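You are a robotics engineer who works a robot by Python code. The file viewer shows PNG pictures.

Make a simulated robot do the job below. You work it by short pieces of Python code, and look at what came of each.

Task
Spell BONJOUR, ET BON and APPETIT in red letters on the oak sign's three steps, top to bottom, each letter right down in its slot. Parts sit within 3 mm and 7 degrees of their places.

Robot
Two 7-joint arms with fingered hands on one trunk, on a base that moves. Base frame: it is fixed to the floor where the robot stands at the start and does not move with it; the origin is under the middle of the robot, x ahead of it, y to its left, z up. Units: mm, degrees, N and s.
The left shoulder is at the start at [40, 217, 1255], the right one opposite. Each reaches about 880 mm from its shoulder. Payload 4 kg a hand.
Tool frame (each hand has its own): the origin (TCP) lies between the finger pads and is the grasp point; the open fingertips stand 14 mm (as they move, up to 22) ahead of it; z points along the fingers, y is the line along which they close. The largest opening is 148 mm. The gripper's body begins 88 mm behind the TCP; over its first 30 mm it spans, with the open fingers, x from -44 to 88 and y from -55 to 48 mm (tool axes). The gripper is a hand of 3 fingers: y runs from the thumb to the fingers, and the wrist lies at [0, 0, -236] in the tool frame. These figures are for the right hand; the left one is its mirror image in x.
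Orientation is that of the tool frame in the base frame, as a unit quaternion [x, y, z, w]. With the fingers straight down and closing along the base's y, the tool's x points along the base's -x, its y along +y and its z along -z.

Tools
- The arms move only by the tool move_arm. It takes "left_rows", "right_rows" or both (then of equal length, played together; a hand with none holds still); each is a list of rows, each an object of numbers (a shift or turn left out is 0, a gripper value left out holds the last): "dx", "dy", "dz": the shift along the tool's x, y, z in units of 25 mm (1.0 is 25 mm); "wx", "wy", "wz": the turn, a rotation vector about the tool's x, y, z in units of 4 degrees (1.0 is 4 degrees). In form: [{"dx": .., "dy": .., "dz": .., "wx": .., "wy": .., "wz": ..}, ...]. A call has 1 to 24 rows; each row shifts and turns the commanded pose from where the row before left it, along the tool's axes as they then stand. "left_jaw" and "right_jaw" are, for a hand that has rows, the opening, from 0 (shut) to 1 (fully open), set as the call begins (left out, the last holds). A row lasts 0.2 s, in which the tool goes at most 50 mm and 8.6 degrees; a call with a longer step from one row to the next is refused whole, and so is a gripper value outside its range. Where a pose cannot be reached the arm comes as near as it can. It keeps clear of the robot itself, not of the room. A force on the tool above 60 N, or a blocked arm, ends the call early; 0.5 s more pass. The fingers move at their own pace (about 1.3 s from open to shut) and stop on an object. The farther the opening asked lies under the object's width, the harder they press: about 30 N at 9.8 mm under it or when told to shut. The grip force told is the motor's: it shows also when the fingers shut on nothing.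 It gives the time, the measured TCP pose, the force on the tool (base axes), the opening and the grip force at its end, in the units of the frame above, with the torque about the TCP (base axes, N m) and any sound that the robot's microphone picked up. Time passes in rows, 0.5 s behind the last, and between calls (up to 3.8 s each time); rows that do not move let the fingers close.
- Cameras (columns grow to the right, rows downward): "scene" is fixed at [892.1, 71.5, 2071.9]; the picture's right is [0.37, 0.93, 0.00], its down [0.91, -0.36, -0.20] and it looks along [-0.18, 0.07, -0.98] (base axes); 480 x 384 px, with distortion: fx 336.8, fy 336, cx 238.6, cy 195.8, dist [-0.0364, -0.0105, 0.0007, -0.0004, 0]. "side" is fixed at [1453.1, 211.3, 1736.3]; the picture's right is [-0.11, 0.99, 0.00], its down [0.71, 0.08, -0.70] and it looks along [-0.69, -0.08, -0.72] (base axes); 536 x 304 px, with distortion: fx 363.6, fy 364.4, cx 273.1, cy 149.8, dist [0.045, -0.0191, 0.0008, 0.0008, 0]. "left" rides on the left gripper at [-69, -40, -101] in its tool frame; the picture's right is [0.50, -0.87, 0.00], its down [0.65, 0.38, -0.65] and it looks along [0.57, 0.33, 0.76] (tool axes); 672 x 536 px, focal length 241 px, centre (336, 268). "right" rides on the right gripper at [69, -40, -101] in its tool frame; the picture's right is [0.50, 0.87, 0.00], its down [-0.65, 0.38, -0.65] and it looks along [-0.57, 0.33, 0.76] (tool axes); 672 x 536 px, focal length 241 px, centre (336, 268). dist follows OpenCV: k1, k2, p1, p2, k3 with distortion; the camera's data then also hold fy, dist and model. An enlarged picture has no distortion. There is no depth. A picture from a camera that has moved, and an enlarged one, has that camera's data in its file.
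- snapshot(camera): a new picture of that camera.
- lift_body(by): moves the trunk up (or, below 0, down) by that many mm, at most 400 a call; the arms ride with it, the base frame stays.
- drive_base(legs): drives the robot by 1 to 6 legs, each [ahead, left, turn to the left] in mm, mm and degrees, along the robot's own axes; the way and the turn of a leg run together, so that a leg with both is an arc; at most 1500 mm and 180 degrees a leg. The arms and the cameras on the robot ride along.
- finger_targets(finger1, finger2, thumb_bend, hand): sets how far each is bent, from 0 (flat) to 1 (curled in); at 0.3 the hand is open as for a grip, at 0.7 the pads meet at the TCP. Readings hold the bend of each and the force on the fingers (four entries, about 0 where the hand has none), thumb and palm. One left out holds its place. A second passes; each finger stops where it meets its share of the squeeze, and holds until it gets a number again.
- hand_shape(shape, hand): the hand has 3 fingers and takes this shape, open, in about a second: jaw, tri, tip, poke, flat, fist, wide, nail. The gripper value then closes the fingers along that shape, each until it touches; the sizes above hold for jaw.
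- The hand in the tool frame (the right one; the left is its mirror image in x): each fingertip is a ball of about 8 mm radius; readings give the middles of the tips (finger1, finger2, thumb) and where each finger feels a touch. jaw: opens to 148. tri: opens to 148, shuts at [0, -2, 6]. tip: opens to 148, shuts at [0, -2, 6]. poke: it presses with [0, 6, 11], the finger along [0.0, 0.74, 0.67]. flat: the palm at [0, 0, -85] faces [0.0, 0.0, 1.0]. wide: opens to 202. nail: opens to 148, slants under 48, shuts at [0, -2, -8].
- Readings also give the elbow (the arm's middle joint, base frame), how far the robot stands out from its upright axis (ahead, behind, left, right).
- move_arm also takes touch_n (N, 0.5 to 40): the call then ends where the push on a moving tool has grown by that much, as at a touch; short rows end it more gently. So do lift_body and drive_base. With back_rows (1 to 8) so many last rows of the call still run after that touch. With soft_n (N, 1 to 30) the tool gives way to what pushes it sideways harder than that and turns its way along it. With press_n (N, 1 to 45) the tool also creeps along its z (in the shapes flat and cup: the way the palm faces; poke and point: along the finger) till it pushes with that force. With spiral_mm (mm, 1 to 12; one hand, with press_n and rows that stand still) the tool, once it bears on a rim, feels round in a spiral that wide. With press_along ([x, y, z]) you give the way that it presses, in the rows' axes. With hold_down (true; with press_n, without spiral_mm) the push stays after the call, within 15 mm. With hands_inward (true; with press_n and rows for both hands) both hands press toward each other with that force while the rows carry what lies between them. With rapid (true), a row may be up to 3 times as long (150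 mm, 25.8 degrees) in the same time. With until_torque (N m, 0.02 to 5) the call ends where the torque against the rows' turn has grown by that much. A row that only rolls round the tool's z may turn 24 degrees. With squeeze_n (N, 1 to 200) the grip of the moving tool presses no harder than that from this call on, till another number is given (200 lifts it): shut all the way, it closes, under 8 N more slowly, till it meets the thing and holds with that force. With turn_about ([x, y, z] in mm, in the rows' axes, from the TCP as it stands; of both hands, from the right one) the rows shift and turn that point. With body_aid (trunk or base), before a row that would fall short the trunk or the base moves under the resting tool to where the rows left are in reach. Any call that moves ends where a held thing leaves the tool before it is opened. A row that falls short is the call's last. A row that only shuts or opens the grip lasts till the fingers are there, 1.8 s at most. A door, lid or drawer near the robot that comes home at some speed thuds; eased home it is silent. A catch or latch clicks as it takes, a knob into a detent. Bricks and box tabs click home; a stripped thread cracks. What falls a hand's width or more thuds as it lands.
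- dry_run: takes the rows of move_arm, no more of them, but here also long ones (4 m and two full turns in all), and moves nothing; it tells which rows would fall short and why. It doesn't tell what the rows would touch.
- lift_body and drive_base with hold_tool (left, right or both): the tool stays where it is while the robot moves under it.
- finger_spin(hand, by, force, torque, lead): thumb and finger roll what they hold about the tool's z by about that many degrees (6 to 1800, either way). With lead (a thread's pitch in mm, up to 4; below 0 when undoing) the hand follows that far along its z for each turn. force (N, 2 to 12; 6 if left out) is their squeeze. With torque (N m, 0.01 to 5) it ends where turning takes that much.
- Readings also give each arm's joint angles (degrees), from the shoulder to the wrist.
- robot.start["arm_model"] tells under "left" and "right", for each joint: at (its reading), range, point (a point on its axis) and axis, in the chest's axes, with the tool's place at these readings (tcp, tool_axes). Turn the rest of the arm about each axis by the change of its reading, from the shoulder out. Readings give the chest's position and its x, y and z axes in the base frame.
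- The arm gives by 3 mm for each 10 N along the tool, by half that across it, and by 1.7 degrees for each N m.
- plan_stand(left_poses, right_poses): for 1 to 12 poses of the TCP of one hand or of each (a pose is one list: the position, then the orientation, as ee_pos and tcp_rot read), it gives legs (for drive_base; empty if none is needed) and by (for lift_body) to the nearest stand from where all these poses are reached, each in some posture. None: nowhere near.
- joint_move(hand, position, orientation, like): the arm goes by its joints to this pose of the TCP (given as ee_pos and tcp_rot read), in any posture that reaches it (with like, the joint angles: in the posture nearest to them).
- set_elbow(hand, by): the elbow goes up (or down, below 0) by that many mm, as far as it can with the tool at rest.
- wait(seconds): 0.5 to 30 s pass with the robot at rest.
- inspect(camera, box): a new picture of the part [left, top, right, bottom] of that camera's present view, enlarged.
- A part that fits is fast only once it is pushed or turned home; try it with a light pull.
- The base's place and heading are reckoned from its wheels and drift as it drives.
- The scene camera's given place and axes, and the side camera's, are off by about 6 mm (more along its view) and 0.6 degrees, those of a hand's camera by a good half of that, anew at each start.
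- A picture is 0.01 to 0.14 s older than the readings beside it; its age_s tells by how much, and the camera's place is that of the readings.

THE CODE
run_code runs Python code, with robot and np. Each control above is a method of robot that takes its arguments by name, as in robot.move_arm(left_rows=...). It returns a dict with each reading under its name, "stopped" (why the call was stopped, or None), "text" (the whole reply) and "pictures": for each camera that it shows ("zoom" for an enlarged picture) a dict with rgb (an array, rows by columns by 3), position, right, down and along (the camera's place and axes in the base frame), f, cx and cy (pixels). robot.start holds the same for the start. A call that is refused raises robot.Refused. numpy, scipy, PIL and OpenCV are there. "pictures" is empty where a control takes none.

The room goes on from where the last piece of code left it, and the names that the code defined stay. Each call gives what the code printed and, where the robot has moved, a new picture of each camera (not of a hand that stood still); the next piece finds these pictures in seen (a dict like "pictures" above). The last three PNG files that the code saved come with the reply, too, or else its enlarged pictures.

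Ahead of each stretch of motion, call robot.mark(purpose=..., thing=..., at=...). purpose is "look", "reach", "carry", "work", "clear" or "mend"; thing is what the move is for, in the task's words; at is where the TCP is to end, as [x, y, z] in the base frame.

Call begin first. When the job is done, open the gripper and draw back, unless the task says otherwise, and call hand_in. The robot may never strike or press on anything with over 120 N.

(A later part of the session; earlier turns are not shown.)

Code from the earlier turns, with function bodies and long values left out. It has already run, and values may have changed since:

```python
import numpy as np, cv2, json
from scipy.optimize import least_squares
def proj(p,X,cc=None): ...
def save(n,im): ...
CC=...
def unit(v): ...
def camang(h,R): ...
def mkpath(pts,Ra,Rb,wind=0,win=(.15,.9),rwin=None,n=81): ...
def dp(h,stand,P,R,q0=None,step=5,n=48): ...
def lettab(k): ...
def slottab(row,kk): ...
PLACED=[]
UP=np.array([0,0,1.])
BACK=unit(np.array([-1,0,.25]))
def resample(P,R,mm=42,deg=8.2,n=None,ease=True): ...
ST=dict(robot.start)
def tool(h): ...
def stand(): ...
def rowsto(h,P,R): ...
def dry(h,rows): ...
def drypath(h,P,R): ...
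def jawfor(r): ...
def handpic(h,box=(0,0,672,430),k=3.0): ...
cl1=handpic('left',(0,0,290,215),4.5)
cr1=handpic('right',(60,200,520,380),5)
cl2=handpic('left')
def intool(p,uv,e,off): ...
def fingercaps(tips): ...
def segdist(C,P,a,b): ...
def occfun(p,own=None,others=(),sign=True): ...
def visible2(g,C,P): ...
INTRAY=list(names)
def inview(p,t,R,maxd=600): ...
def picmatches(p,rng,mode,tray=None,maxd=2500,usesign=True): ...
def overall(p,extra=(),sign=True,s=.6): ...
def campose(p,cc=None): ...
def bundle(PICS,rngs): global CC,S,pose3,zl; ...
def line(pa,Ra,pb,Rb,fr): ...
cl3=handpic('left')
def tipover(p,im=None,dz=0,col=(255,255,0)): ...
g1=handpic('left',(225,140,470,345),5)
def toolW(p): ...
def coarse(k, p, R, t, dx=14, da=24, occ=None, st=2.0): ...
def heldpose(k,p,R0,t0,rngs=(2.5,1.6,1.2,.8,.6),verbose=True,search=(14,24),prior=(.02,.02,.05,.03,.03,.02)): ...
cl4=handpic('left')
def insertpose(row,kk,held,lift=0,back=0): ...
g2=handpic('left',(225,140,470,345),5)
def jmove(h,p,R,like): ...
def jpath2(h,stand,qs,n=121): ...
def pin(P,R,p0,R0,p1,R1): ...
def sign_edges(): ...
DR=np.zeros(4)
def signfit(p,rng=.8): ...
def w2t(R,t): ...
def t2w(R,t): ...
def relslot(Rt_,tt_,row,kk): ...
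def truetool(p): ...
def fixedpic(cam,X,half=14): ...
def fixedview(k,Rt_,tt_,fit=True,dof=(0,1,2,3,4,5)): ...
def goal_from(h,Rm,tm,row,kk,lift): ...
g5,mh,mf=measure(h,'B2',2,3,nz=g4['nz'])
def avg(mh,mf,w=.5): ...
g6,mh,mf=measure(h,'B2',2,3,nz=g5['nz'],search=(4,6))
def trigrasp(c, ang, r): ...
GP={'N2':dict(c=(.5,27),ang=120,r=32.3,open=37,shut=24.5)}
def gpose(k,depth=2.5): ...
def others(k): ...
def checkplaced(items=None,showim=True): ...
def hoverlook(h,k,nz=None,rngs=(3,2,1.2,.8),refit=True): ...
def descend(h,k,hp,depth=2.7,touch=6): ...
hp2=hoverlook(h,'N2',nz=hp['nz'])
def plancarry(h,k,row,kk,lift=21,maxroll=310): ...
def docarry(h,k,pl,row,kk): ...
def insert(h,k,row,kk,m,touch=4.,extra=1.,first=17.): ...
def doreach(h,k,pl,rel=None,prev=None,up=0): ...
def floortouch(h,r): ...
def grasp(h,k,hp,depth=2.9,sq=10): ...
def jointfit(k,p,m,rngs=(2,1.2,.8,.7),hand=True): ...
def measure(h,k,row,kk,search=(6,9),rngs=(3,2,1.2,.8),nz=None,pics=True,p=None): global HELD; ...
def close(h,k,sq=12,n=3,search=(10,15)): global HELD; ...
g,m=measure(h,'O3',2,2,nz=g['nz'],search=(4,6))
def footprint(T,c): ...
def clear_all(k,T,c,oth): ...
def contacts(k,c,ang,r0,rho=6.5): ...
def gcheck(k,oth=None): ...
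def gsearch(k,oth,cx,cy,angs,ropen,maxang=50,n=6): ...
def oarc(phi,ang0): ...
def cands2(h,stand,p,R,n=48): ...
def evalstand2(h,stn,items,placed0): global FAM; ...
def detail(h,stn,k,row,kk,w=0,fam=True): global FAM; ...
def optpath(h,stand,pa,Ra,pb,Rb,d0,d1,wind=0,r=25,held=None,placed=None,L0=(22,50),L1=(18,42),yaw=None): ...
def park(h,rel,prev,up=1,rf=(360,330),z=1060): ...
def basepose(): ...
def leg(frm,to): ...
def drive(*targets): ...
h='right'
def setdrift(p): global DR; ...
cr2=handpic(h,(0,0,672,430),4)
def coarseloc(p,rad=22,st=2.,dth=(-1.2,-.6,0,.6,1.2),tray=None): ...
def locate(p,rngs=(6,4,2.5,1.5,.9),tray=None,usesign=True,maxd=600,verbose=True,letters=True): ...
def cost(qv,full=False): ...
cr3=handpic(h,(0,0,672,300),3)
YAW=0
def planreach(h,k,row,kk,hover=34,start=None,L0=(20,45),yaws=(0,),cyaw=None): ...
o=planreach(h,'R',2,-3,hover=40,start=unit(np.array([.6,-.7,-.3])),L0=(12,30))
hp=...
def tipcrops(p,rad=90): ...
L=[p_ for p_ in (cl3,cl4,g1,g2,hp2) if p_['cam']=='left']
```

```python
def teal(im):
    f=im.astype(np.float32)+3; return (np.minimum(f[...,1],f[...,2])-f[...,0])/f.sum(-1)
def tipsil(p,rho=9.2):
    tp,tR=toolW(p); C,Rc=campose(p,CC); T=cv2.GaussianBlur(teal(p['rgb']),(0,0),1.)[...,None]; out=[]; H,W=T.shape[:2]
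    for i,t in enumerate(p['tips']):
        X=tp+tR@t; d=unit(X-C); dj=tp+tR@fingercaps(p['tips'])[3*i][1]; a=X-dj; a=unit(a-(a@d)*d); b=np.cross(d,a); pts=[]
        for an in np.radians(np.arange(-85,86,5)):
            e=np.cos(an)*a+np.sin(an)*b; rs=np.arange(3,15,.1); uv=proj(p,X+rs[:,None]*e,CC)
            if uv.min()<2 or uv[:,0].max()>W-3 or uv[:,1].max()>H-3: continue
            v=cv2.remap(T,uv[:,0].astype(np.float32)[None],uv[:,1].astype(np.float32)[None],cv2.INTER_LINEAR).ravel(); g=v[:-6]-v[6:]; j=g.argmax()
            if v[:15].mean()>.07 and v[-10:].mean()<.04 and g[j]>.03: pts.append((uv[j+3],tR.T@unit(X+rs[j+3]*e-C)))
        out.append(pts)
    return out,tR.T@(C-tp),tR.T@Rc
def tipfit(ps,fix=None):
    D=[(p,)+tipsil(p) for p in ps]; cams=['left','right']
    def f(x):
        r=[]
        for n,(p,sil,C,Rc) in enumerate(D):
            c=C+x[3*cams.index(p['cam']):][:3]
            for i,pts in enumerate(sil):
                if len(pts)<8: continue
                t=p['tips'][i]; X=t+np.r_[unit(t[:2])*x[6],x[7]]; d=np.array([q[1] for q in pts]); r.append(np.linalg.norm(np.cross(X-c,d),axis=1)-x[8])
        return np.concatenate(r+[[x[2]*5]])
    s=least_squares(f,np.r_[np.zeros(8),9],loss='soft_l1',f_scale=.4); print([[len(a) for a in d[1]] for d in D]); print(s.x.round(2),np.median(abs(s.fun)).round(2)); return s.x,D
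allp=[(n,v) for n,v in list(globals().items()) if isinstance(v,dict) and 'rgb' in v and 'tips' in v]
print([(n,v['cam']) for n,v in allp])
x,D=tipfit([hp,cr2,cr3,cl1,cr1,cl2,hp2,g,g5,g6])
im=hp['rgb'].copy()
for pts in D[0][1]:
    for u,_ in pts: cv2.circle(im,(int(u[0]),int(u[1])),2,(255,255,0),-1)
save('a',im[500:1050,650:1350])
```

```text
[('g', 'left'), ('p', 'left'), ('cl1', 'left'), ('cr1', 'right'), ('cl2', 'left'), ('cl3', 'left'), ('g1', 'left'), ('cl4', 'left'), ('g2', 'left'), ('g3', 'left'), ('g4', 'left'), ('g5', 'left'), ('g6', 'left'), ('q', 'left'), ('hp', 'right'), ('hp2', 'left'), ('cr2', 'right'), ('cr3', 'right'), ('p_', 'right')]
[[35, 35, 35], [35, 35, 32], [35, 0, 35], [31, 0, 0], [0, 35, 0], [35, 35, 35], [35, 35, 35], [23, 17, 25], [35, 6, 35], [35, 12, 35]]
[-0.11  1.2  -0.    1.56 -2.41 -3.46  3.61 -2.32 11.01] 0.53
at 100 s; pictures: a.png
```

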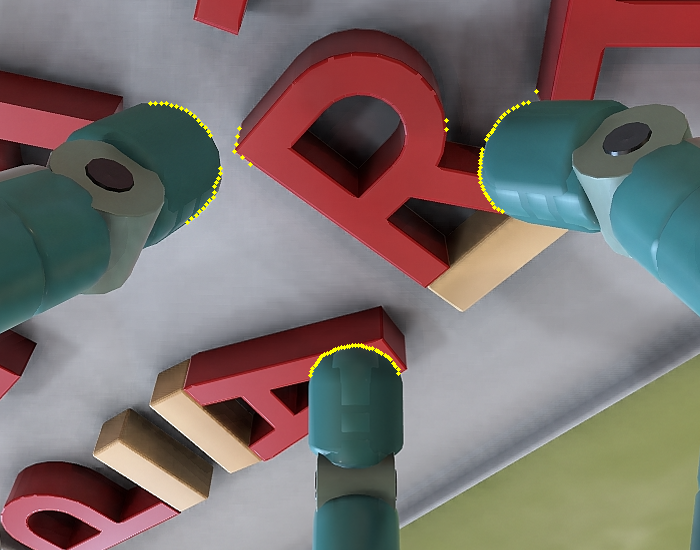

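```python
for ps in ([hp,cl2,hp2],[hp,cl2],[hp,hp2],[hp,cl2,hp2,cr2,cr3,cl1,cr1]):
    x,D=tipfit(ps)
print([ (np.linalg.norm(p_['tips'][:,:2],axis=1).round(1),p_['tips'][:,2]) for p_ in (hp,cl2,hp2,cl1,cr1)])
for c,p_ in (('right',hp),('left',cl2)):
    print(c,tipsil(p_)[1].round(2))
```

```text
[[35, 35, 35], [35, 35, 35], [35, 35, 35]]
[  63.31   33.07   -0.    -74.92   40.08   13.83  -35.67 -102.76    1.57] 0.19
[[35, 35, 35], [35, 35, 35]]
[ 59.51  30.58  -0.   -70.    38.26  13.83 -35.15 -96.26   0.85] 0.07
[[35, 35, 35], [35, 35, 35]]
[  65.37   32.27    0.    -71.33   36.89    0.35  -34.33 -106.52    2.27] 0.01
[[35, 35, 35], [35, 35, 35], [35, 35, 35], [35, 35, 32], [35, 0, 35], [31, 0, 0], [0, 35, 0]]
[ 1.05  1.9   0.    0.27 -1.72 -2.85  2.29 -3.09 10.55] 0.59
[(array([34. , 34.3, 35.6]), array([6.7, 5.7, 6.3])), (array([38.3, 38.3, 37.2]), array([5.9, 5.4, 5.2])), (array([37. , 36.7, 36.6]), array([6. , 6.2, 6.4])), (array([82.3, 82.7, 81.7]), array([7.1, 5.3, 6.3])), (array([82. , 82. , 82.6]), array([5.8, 6.2, 6.1]))]
right [  69.24  -37.92 -101.49]
left [-64.88 -33.34 -99.42]
at 100 s; pictures: none, as the robot has not moved
```

```python
def tipfit1(p,sh=(2.3,-3.1,10.5)):
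    sil,C,Rc=tipsil(p)
    def f(x):
        r=[]
        for i,pts in enumerate(sil):
            if len(pts)<8: continue
            t=p['tips'][i]; X=t+np.r_[unit(t[:2])*sh[0],sh[1]]; d=np.array([q[1] for q in pts]); r.append(np.linalg.norm(np.cross(X-C-x,d),axis=1)-sh[2])
        return np.concatenate(r)
    s=least_squares(f,np.zeros(3),loss='cauchy',f_scale=.4); return s.x.round(2),np.median(abs(s.fun)).round(2),[len(a) for a in sil]
for n,p_ in allp[:-1]: print(n,p_['cam'],np.linalg.norm(p_['tips'][:,:2],axis=1).round(0),tipfit1(p_))
```

```text
g left [14. 10. 10.] (array([29.59, 14.22, 47.54]), np.float64(0.2), [23, 17, 25])
p left [20. 25. 25.] (array([3.5 , 1.87, 3.57]), np.float64(0.26), [35, 8, 35])
cl1 left [82. 83. 82.] (array([  2.61,  -3.94, -11.02]), np.float64(0.1), [31, 0, 0])
cr1 right [82. 82. 83.] (array([ 3.03, -1.05, -5.93]), np.float64(0.07), [0, 35, 0])
cl2 left [38. 38. 37.] (array([-0.32,  2.36, -1.76]), np.float64(0.42), [35, 35, 35])
cl3 left [38. 38. 37.] (array([-0.  ,  0.87, -3.68]), np.float64(0.43), [35, 35, 35])
g1 left [20. 24. 26.] (array([4.54, 3.64, 3.16]), np.float64(0.26), [35, 20, 35])
cl4 left [20. 24. 26.] (array([4.39, 3.55, 2.7 ]), np.float64(0.26), [35, 20, 35])
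g2 left [19. 25. 26.] (array([3.18, 2.34, 2.15]), np.float64(0.23), [35, 18, 35])
g3 left [20. 25. 25.] (array([3.51, 1.87, 3.59]), np.float64(0.27), [35, 8, 35])
g4 left [20. 25. 25.] (array([3.5 , 1.87, 3.57]), np.float64(0.26), [35, 8, 35])
g5 left [19. 24. 25.] (array([ 6.19,  3.95, 10.34]), np.float64(0.19), [35, 6, 35])
g6 left [19. 24. 25.] (array([2.66, 2.89, 3.16]), np.float64(0.18), [35, 12, 35])
Traceback (most recent call last):
  File "code100", line 10, in <module>
    for n,p_ in allp[:-1]: print(n,p_['cam'],np.linalg.norm(p_['tips'][:,:2],axis=1).round(0),tipfit1(p_))
                                                                                              ~~~~~~~^^^^
  File "code100", line 9, in tipfit1
    s=least_squares(f,np.zeros(3),loss='cauchy',f_scale=.4); return s.x.round(2),np.median(abs(s.fun)).round(2),[len(a) for a in sil]
  File "code100", line 8, in f
    return np.concatenate(r)
           ~~~~~~~~~~~~~~^^^
ValueError: need at least one array to concatenate
at 100 s; pictures: none, as the robot has not moved
```

```python
for n in ['cl2','hp2','hp','cr2']:
    p_=globals()[n]; print(n,p_['cam'],np.linalg.norm(p_['tips'][:,:2],axis=1).round(0),tipfit1(p_))
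save('a',np.vstack([tipcrops(hp),tipcrops(cl2)[:,::-1],tipcrops(hp2)[:,::-1]]))
```

```text
cl2 left [38. 38. 37.] (array([-0.32,  2.36, -1.76]), np.float64(0.42), [35, 35, 35])
hp2 left [37. 37. 37.] (array([1.38, 1.33, 0.49]), np.float64(0.75), [35, 35, 35])
hp right [34. 34. 36.] (array([-0.45, -0.98, -0.46]), np.float64(0.19), [35, 35, 35])
cr2 right [82. 82. 83.] (array([ 0.13, -2.49, -3.86]), np.float64(0.18), [35, 35, 32])
at 100 s; pictures: a.png
```

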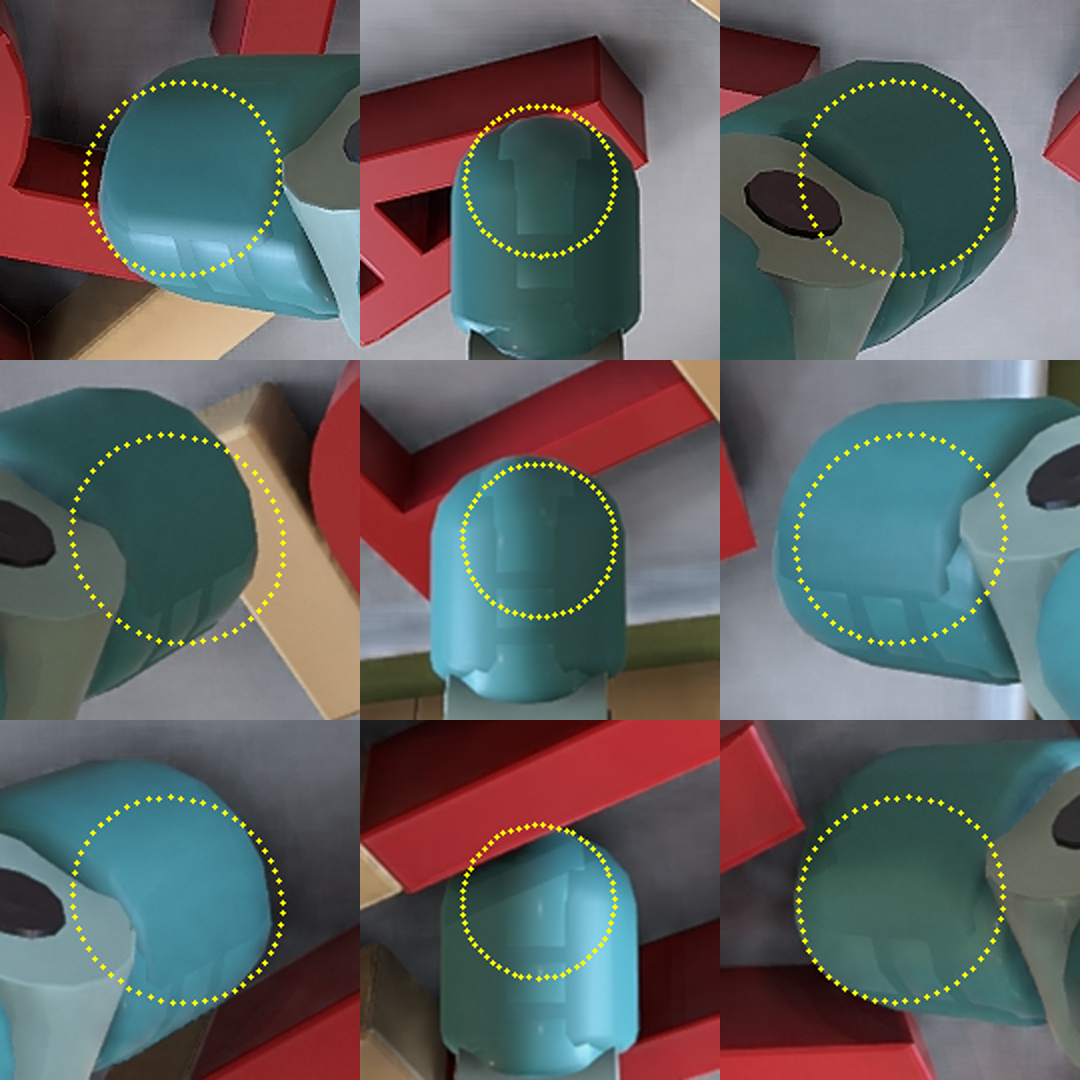

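```python
dR=tipsil(hp)[2].T@np.array([-.2,-1.4,-.5]); dL=tipsil(cl2)[2].T@np.array([1.1,1.7,0])
CC['right'][:3]+=dR; CC['left'][:3]+=dL; hp['nz'][:3]-=dR
print(CC['right'],CC['left'],tipfit1(hp)); tp,tR=truetool(hp); print('true-read',(tp-tool(h)[0]).round(2))
r=grasp(h,'R',hp,depth=2.9,sq=12)
```

```text
[-0.62  1.01 -2.99  0.11 -0.02  0.31] [-5.24  5.83  5.03 -0.   -0.18 -0.44] (array([-0.3 ,  0.43,  0.12]), np.float64(0.18), [35, 35, 35])
true-read [-1.59  2.52 -0.66]
right t 101.8 stop None p [ 231.5 -347.8  819.6] z [-0.  0. -1.] F [0.4, -0.5, 0.4] gap 55.0 grip 0.0 ff [0.1, 0.1, 0.0, 0.0, 0.0, 0.1] 
   tips [[29.5, 17.0, 6.7], [-29.4, 17.6, 5.7], [-0.1, -35.6, 6.3]] r [34.  34.3 35.6] q [  90.   59. -122.   60.  128.  -72.  -48.] elb [   5. -471. 1176.]
    right joints allow a turn about the tool's z of : [230.0, -130.0]
err [-0.2  0.5 -0.8]
right t 103.2 stop None p [ 231.2 -347.8  819.2] z [-0.  0. -1.] F [0.6, 0.5, -0.3] gap 38.0 grip 12.0 ff [11.9, 9.1, 0.1, 0.0, 8.6, 0.0] 
   tips [[23.2, 13.0, 6.2], [-22.4, 11.7, 5.4], [-0.1, -24.0, 4.7]] r [26.6 25.3 24. ] q [  90.   59. -122.   60.  128.  -72.  -48.] elb [   5. -471. 1176.]
    left_mean force : [-0.16, -0.12, 0.01]
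    right_mean force : [0.25, 0.14, 0.44]
    right_touch : [[19.2, 9.9, 5.0], [-15.9, 9.9, 5.2], [-0.3, -19.7, 5.1]]
    right joints allow a turn about the tool's z of : [230.0, -130.0]
held n [192] med 0.08 tips in letter [[19.8, 23.9, -6.8], [-25.4, 29.7, -7.0], [0.3, 63.0, -6.1]] sdf [6.5 5.4 3. ] turn [ 0.4  1.3 17.6]
touch in letter [[16.1, 27.4, -5.7], [-18.8, 30.9, -6.7], [-0.3, 58.8, -6.5]]
at 103 s; pictures: scene, right, side, b.png
```

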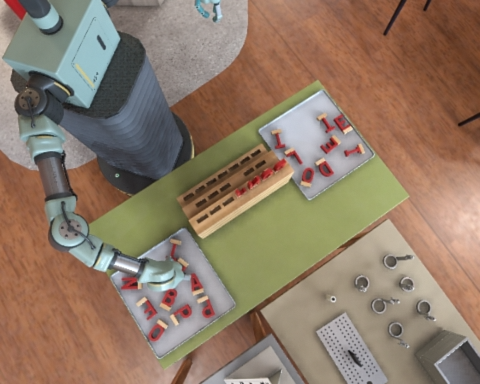

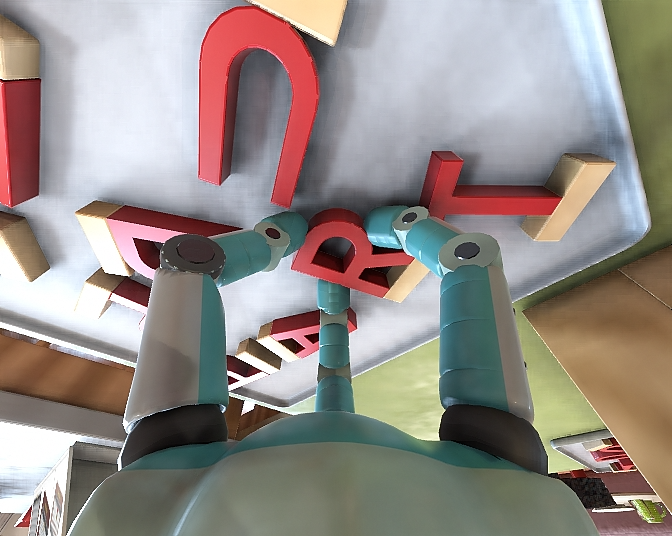

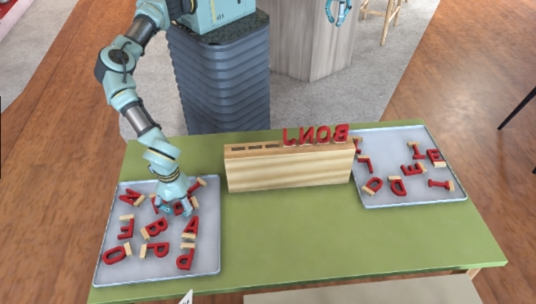

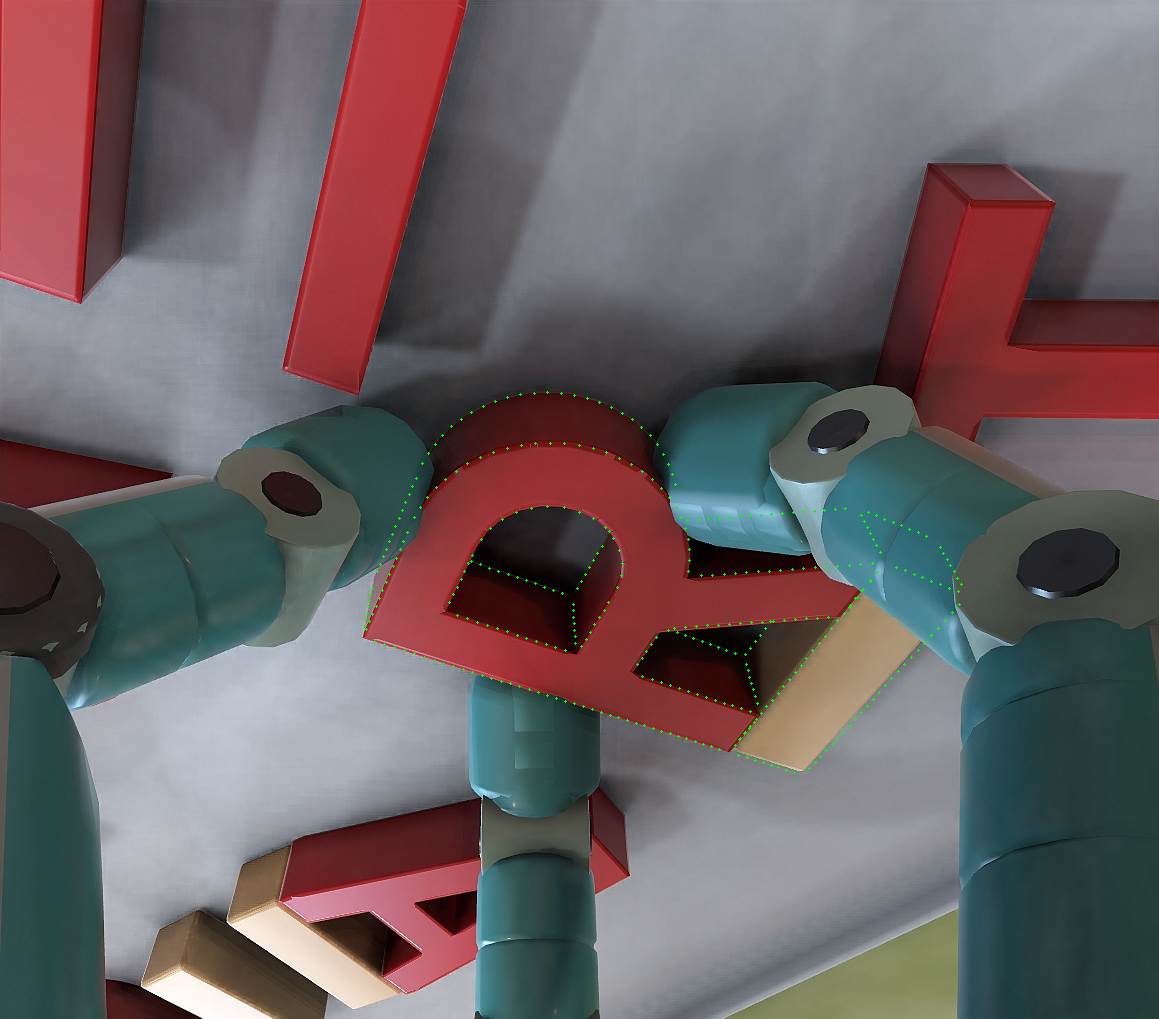

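```python
YAW=30
pl=plancarry(h,'R',2,-3,lift=23)
print(pl is not None, None if pl is None else (pl['clmid'],pl['viol']))
```

```text
carry roll -69 len 419 m 19 jump 14 viol 1 [  33.   38.  -50.  122.    4. -127.  -58.] dry: None
True (20.86571392194597, 0.7404930985343405)
at 103 s; pictures: scene, side
```

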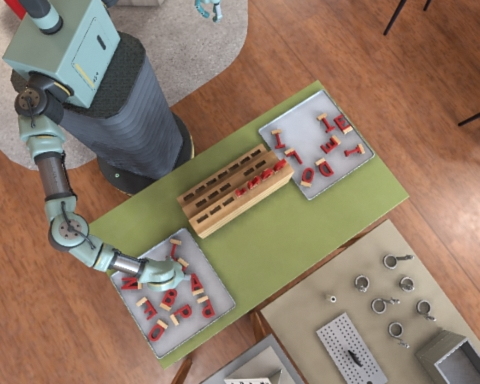

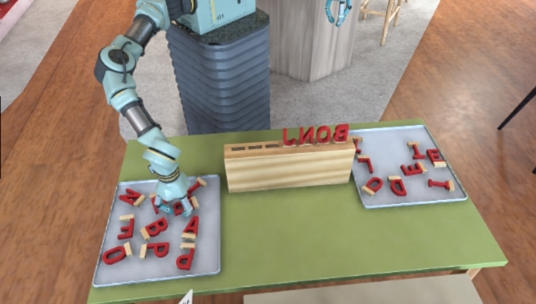

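```python
r=docarry(h,'R',pl,2,-3)
if not r['stopped']: g,m=measure(h,'R',2,-3)
```

```text
rows 21 err [-0.9  1.4  0.4] [ 0.02  0.04 -0.17]
right t 108.3 stop None p [ 134.6 -149.5 1023.6] z [ 1.   -0.02 -0.01] F [-0.3, 0.4, -0.2] gap 38.5 grip 11.7 ff [12.3, 9.0, 0.0, 0.0, 6.1, 0.0] 
   tips [[22.9, 12.9, 5.9], [-20.9, 12.9, 4.6], [-0.1, -24.0, 4.7]] r [26.3 24.6 24. ] q [  57.   45.  -84.  123.   41. -157.  -13.] elb [ -11. -410. 1056.]
    right_touch : [[18.7, 11.2, 4.6], [-16.4, 13.0, 4.9], [0.1, -18.2, 4.6]]
    right joints allow a turn about the tool's z of : [290.0, -170.0]
locate [0.67 0.76 0.15 0.03 0.07 0.1 ] med 0.234 [('P1', 216), ('A', 239), ('P2', 79)] 195
held n [180] med 0.11 tips in letter [[20.2, 25.6, -4.3], [-23.3, 31.1, -3.9], [2.0, 65.1, -4.0]] sdf [5.6 3.3 5.1] turn [ 0.2 -0.1  1.6]
hand cam (array([ 1.02,  1.13, 20.34]), array([-1.59, -0.04, -0.3 ]))
joint    (array([ 0.76,  1.06, 20.38]), array([-1.33, -0.04, -0.62])) [178, 139, 218] 0.15
joint    (array([ 0.78,  1.05, 20.41]), array([-1.36, -0.07, -0.61])) [178, 139, 220] 0.15
at 108 s; pictures: scene, right, side, a.png, b.png
```

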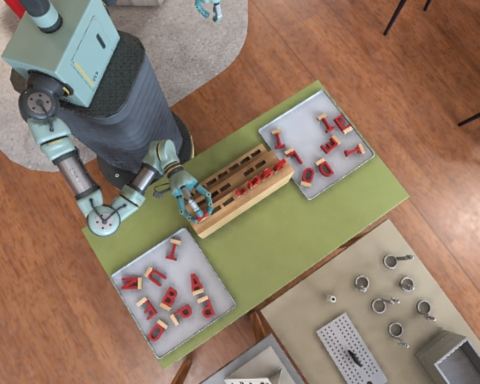

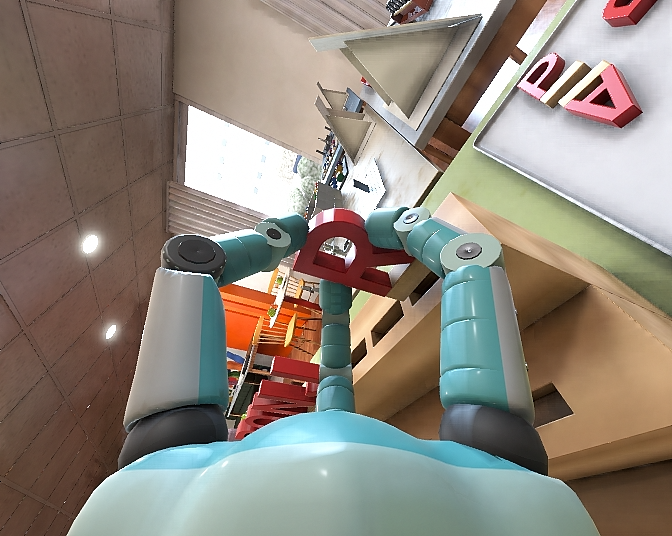

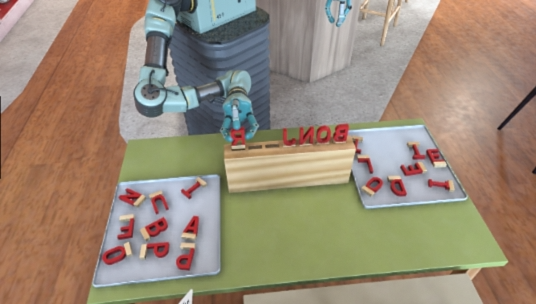

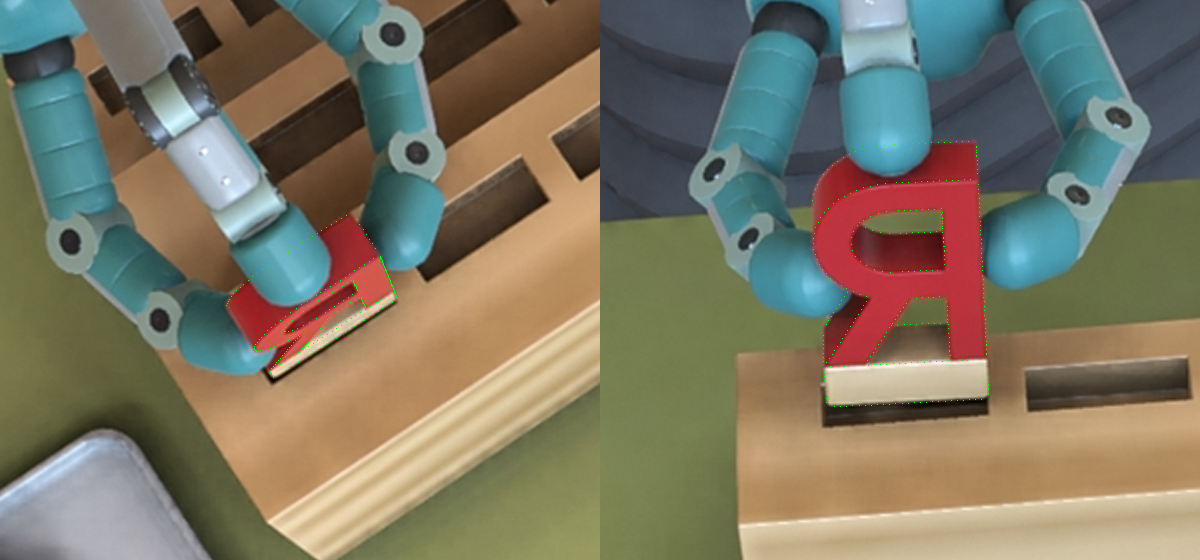

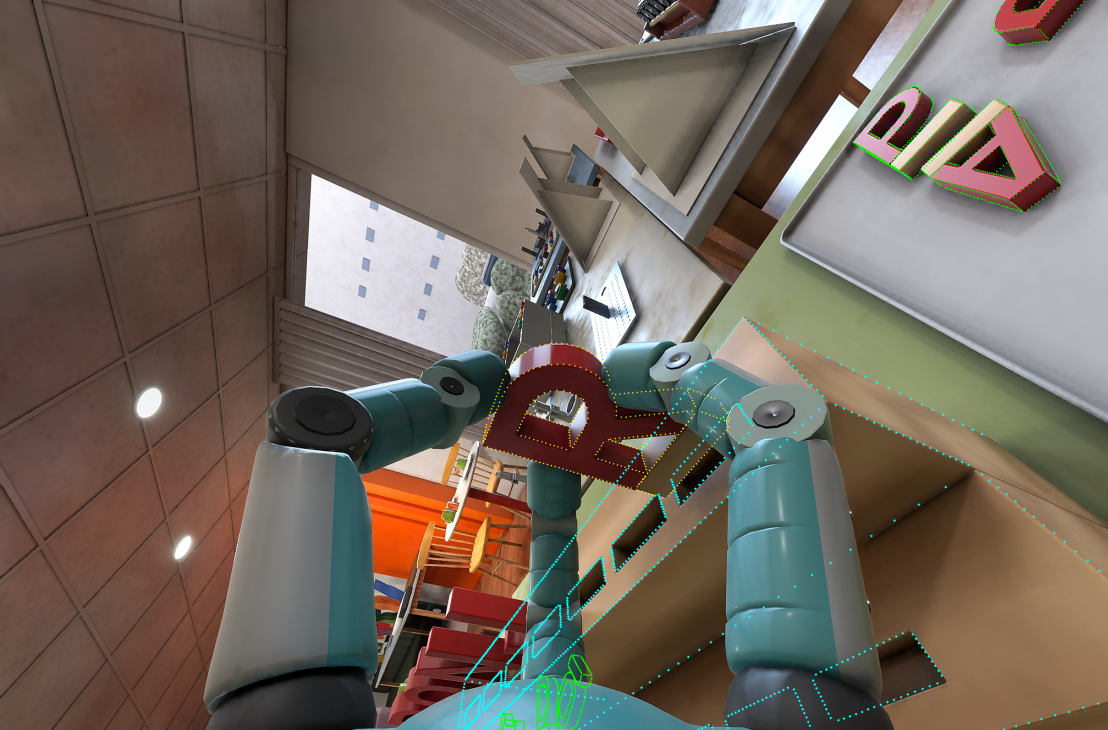

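```python
r=insert(h,'R',2,-3,m)
g,m=measure(h,'R',2,-3,nz=g['nz'],search=None)
```

```text
right t 111.4 stop None p [ 133.  -151.7 1004.4] z [ 1.   -0.01 -0.01] F [0.3, -1.5, 3.8] gap 40.2 grip 12.1 ff [11.7, 8.7, 0.0, 0.1, 6.5, 0.0] 
   tips [[22.9, 12.9, 5.9], [-20.9, 11.9, 5.1], [-0.5, -24.9, 4.0]] r [26.3 24.1 24.9] q [  54.   45.  -83.  121.   32. -150.  -17.] elb [ -19. -418. 1041.]
    right_touch : [[18.9, 10.0, 4.8], [-16.1, 11.6, 5.2], [0.0, -19.8, 5.6]]
    right joints allow a turn about the tool's z of : [280.0, -180.0]
left to seat [-0.9  0.3 -0.8]
locate [ 0.66  0.52  1.8   0.23 -0.08  0.09] med 0.203 [('P1', 217), ('A', 230)] 176
held n [171] med 0.11 tips in letter [[19.6, 24.8, -5.4], [-23.7, 31.4, -5.2], [1.2, 65.3, -4.1]] sdf [5.7 3.7 5.3] turn [-0.3 -0.   0.3]
hand cam (array([0.43, 0.34, 2.03]), array([-0.26, -0.32,  0.04]))
joint    (array([0.2 , 0.45, 2.02]), array([-0.04, -0.29,  0.08])) [155, 101, 198] 0.14
joint    (array([0.23, 0.46, 2.04]), array([-0.03, -0.32,  0.08])) [155, 100, 199] 0.13
at 111 s; pictures: scene, right, side, a.png, b.png
```

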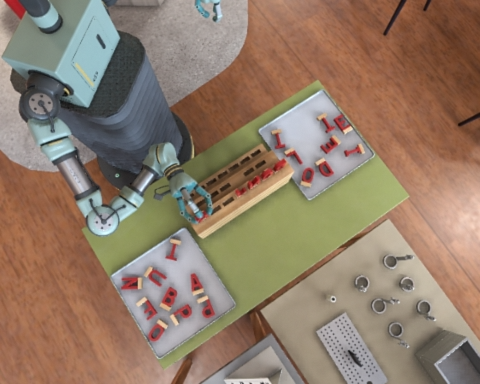

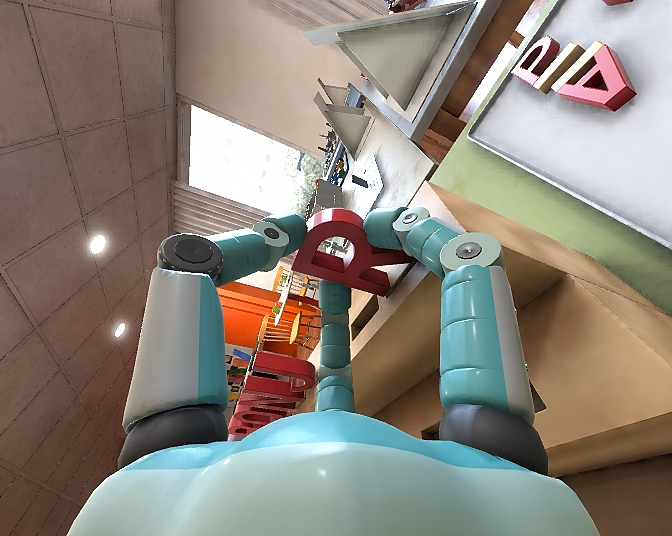

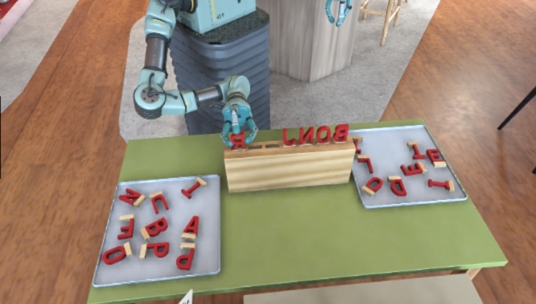

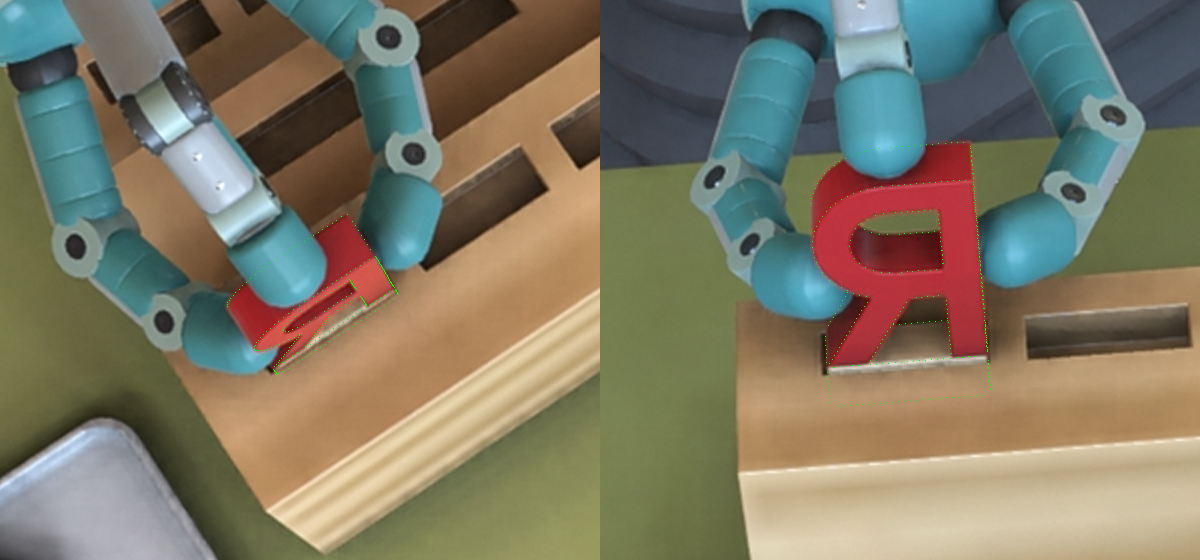

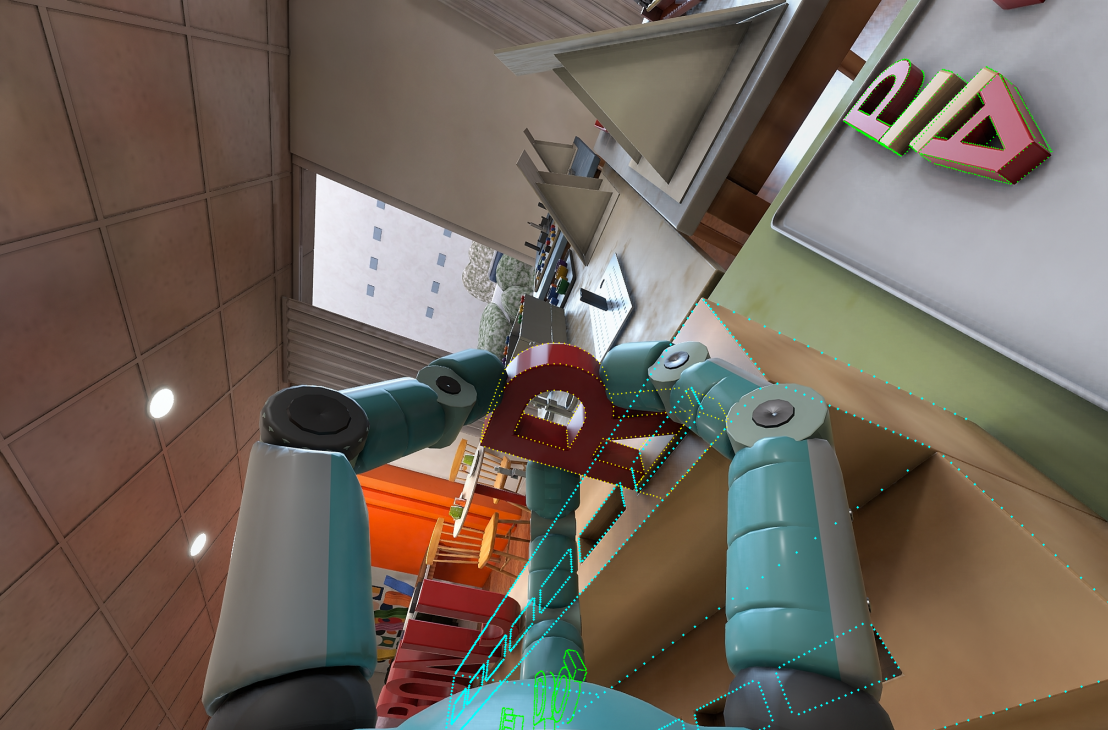

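```python
PLACED.append(('R',2,-3)); gcheck('U')
o=planreach(h,'U',2,-2,yaws=(0,30))
```

```text
U open tips [[-1.6, 59.9], [-1.6, 26.1], [-30.8, 43.0]] own [1.4 1.4 2.8] tray [16.9 38.1 37. ] contacts [[-5.0, 55.0, 14.0, 60.0], [-5.0, 31.0, 14.0, 60.0], [-26.0, 43.0, 15.0, 0.0]]
cost 8842 | reach yaw 30 roll 0 m 16 jump 20 viol 2 [  39.   59.  -23.   68.  102. -122.  -99.] | carry roll 22 m 18 jump 15 [  39.   30.  -56.  114.    2. -127.  -33.]
cost 16181 | reach yaw 0 roll 0 m 1 jump 63 viol 2 [  48.   65.  -44.   68.  107. -109. -102.] | carry roll 22 m 18 jump 15 [  39.   30.  -56.  114.    2. -127.  -33.]
cam 90 dry reach: None | dry all: None
at 111 s; pictures: scene, side
```

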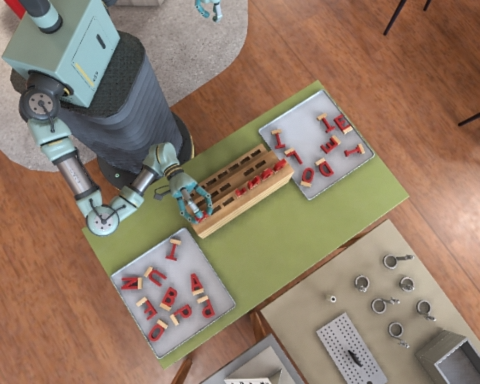

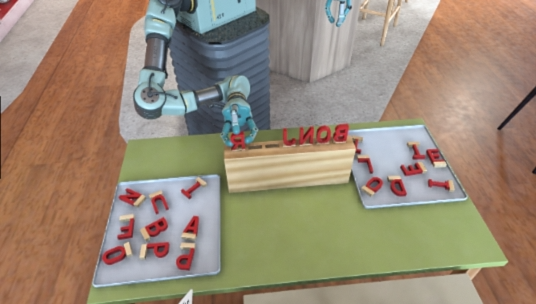

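```python
GP['U'].update(c=(-11.2,43),open=20)
r=doreach(h,'U',o[0][1],rel=32,prev='R',up=2)
checkplaced()
if not r['stopped']: hp=hoverlook(h,'U')
```

```text
right t 116.9 stop None p [ 213.2 -396.1  851.6] z [-0.01  0.   -1.  ] F [0.1, 0.7, 1.1] gap 23.2 grip 0.1 ff [0.0, 0.1, 0.0, 0.1, 0.1, 0.0] 
   tips [[16.4, 10.0, 6.6], [-17.1, 10.0, 5.9], [0.4, -19.9, 6.0]] r [19.2 19.8 19.9] q [  83.   69. -103.   68.  120.  -84. -112.] elb [ -18. -535. 1179.]
    right joints allow a turn about the tool's z of : [290.0, -60.0]
err [ 1.3 -1.8 -1.7]
placed R [-0.1  0.5  1.9] [ 0.1 -0.2  0.1] [186, 293] 0.12
locate [-0.28  2.07  1.42  0.15  0.07  0.03] med 0.109 [('P1', 202), ('A', 38), ('P2', 249), ('B1', 348), ('U', 220), ('N1', 329), ('T1', 140)] 117
letter refit [220] [ 0.15 -0.13  0.12] 0.11
true-read [-0.76  2.1   0.08] [-0.17  0.02  0.03]
at 117 s; pictures: scene, right, side, c.png, a.png
```

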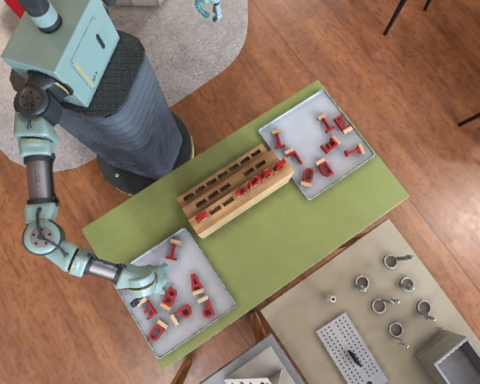

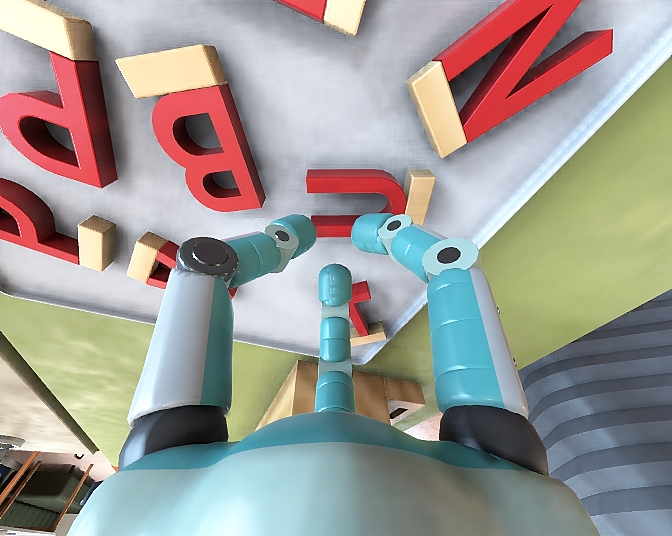

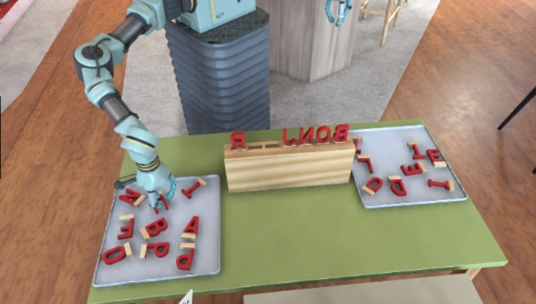

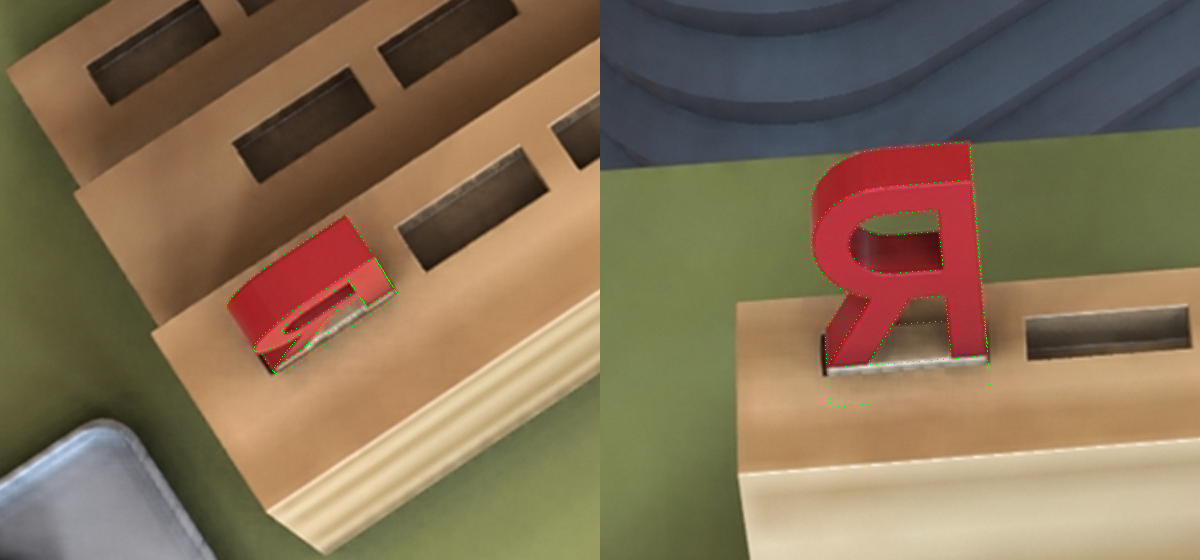

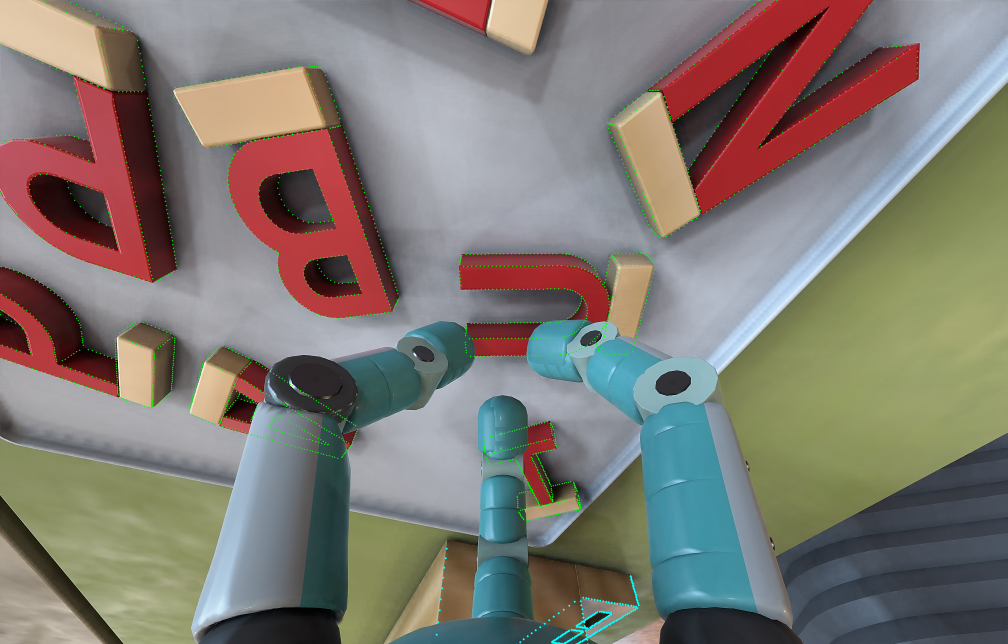

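```python
r=descend(h,'U',hp,2.6)
if not r['stopped']: r=close(h,'U',16)
```

```text
right t 118.9 stop None p [ 212.5 -395.2  820.2] z [ 0. -0. -1.] F [1.2, -0.7, 0.6] gap 23.0 grip 0.2 ff [1.0, 0.1, 0.0, 0.1, 0.0, 0.0] 
   tips [[16.4, 10.0, 6.6], [-17.1, 10.0, 5.9], [0.4, -19.9, 6.0]] r [19.2 19.8 19.9] q [  82.   68. -108.   67.  119.  -77. -114.] elb [ -14. -523. 1172.]
    right_touch : [[19.8, 13.4, 10.1], None, None]
    right joints allow a turn about the tool's z of : [290.0, -60.0]
err [-0.1  1.5  0.9]
right t 120.6 stop None p [ 212.6 -395.   819.8] z [ 0.  0. -1.] F [0.5, 0.6, 0.1] gap 9.5 grip 15.9 ff [16.5, 16.0, 0.0, 0.0, 0.1, 0.1] 
   tips [[6.3, 0.8, 4.8], [-13.7, 7.2, 6.2], [-0.3, -9.8, 4.1]] r [ 6.4 15.5  9.8] q [  82.   68. -108.   67.  119.  -77. -114.] elb [ -14. -525. 1169.]
    left_mean force : [0.09, -0.03, -0.06]
    right_mean force : [-0.28, -0.2, 1.81]
    right_touch : [[1.5, -0.3, 4.9], [-8.9, 5.0, 6.4], None]
    right joints allow a turn about the tool's z of : [290.0, -60.0]
held n [78] med 0.03 tips in letter [[-4.8, 37.3, -4.6], [-25.3, 42.1, -4.4], [-5.0, 49.8, -3.9]] sdf [6.2 5.3 6. ] turn [ 0.  -4.6  0.8]
touch in letter [[-8.3, 40.7, -4.4], [-20.1, 41.5, -5.0]]
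at 121 s; pictures: scene, right, side, b.png
```

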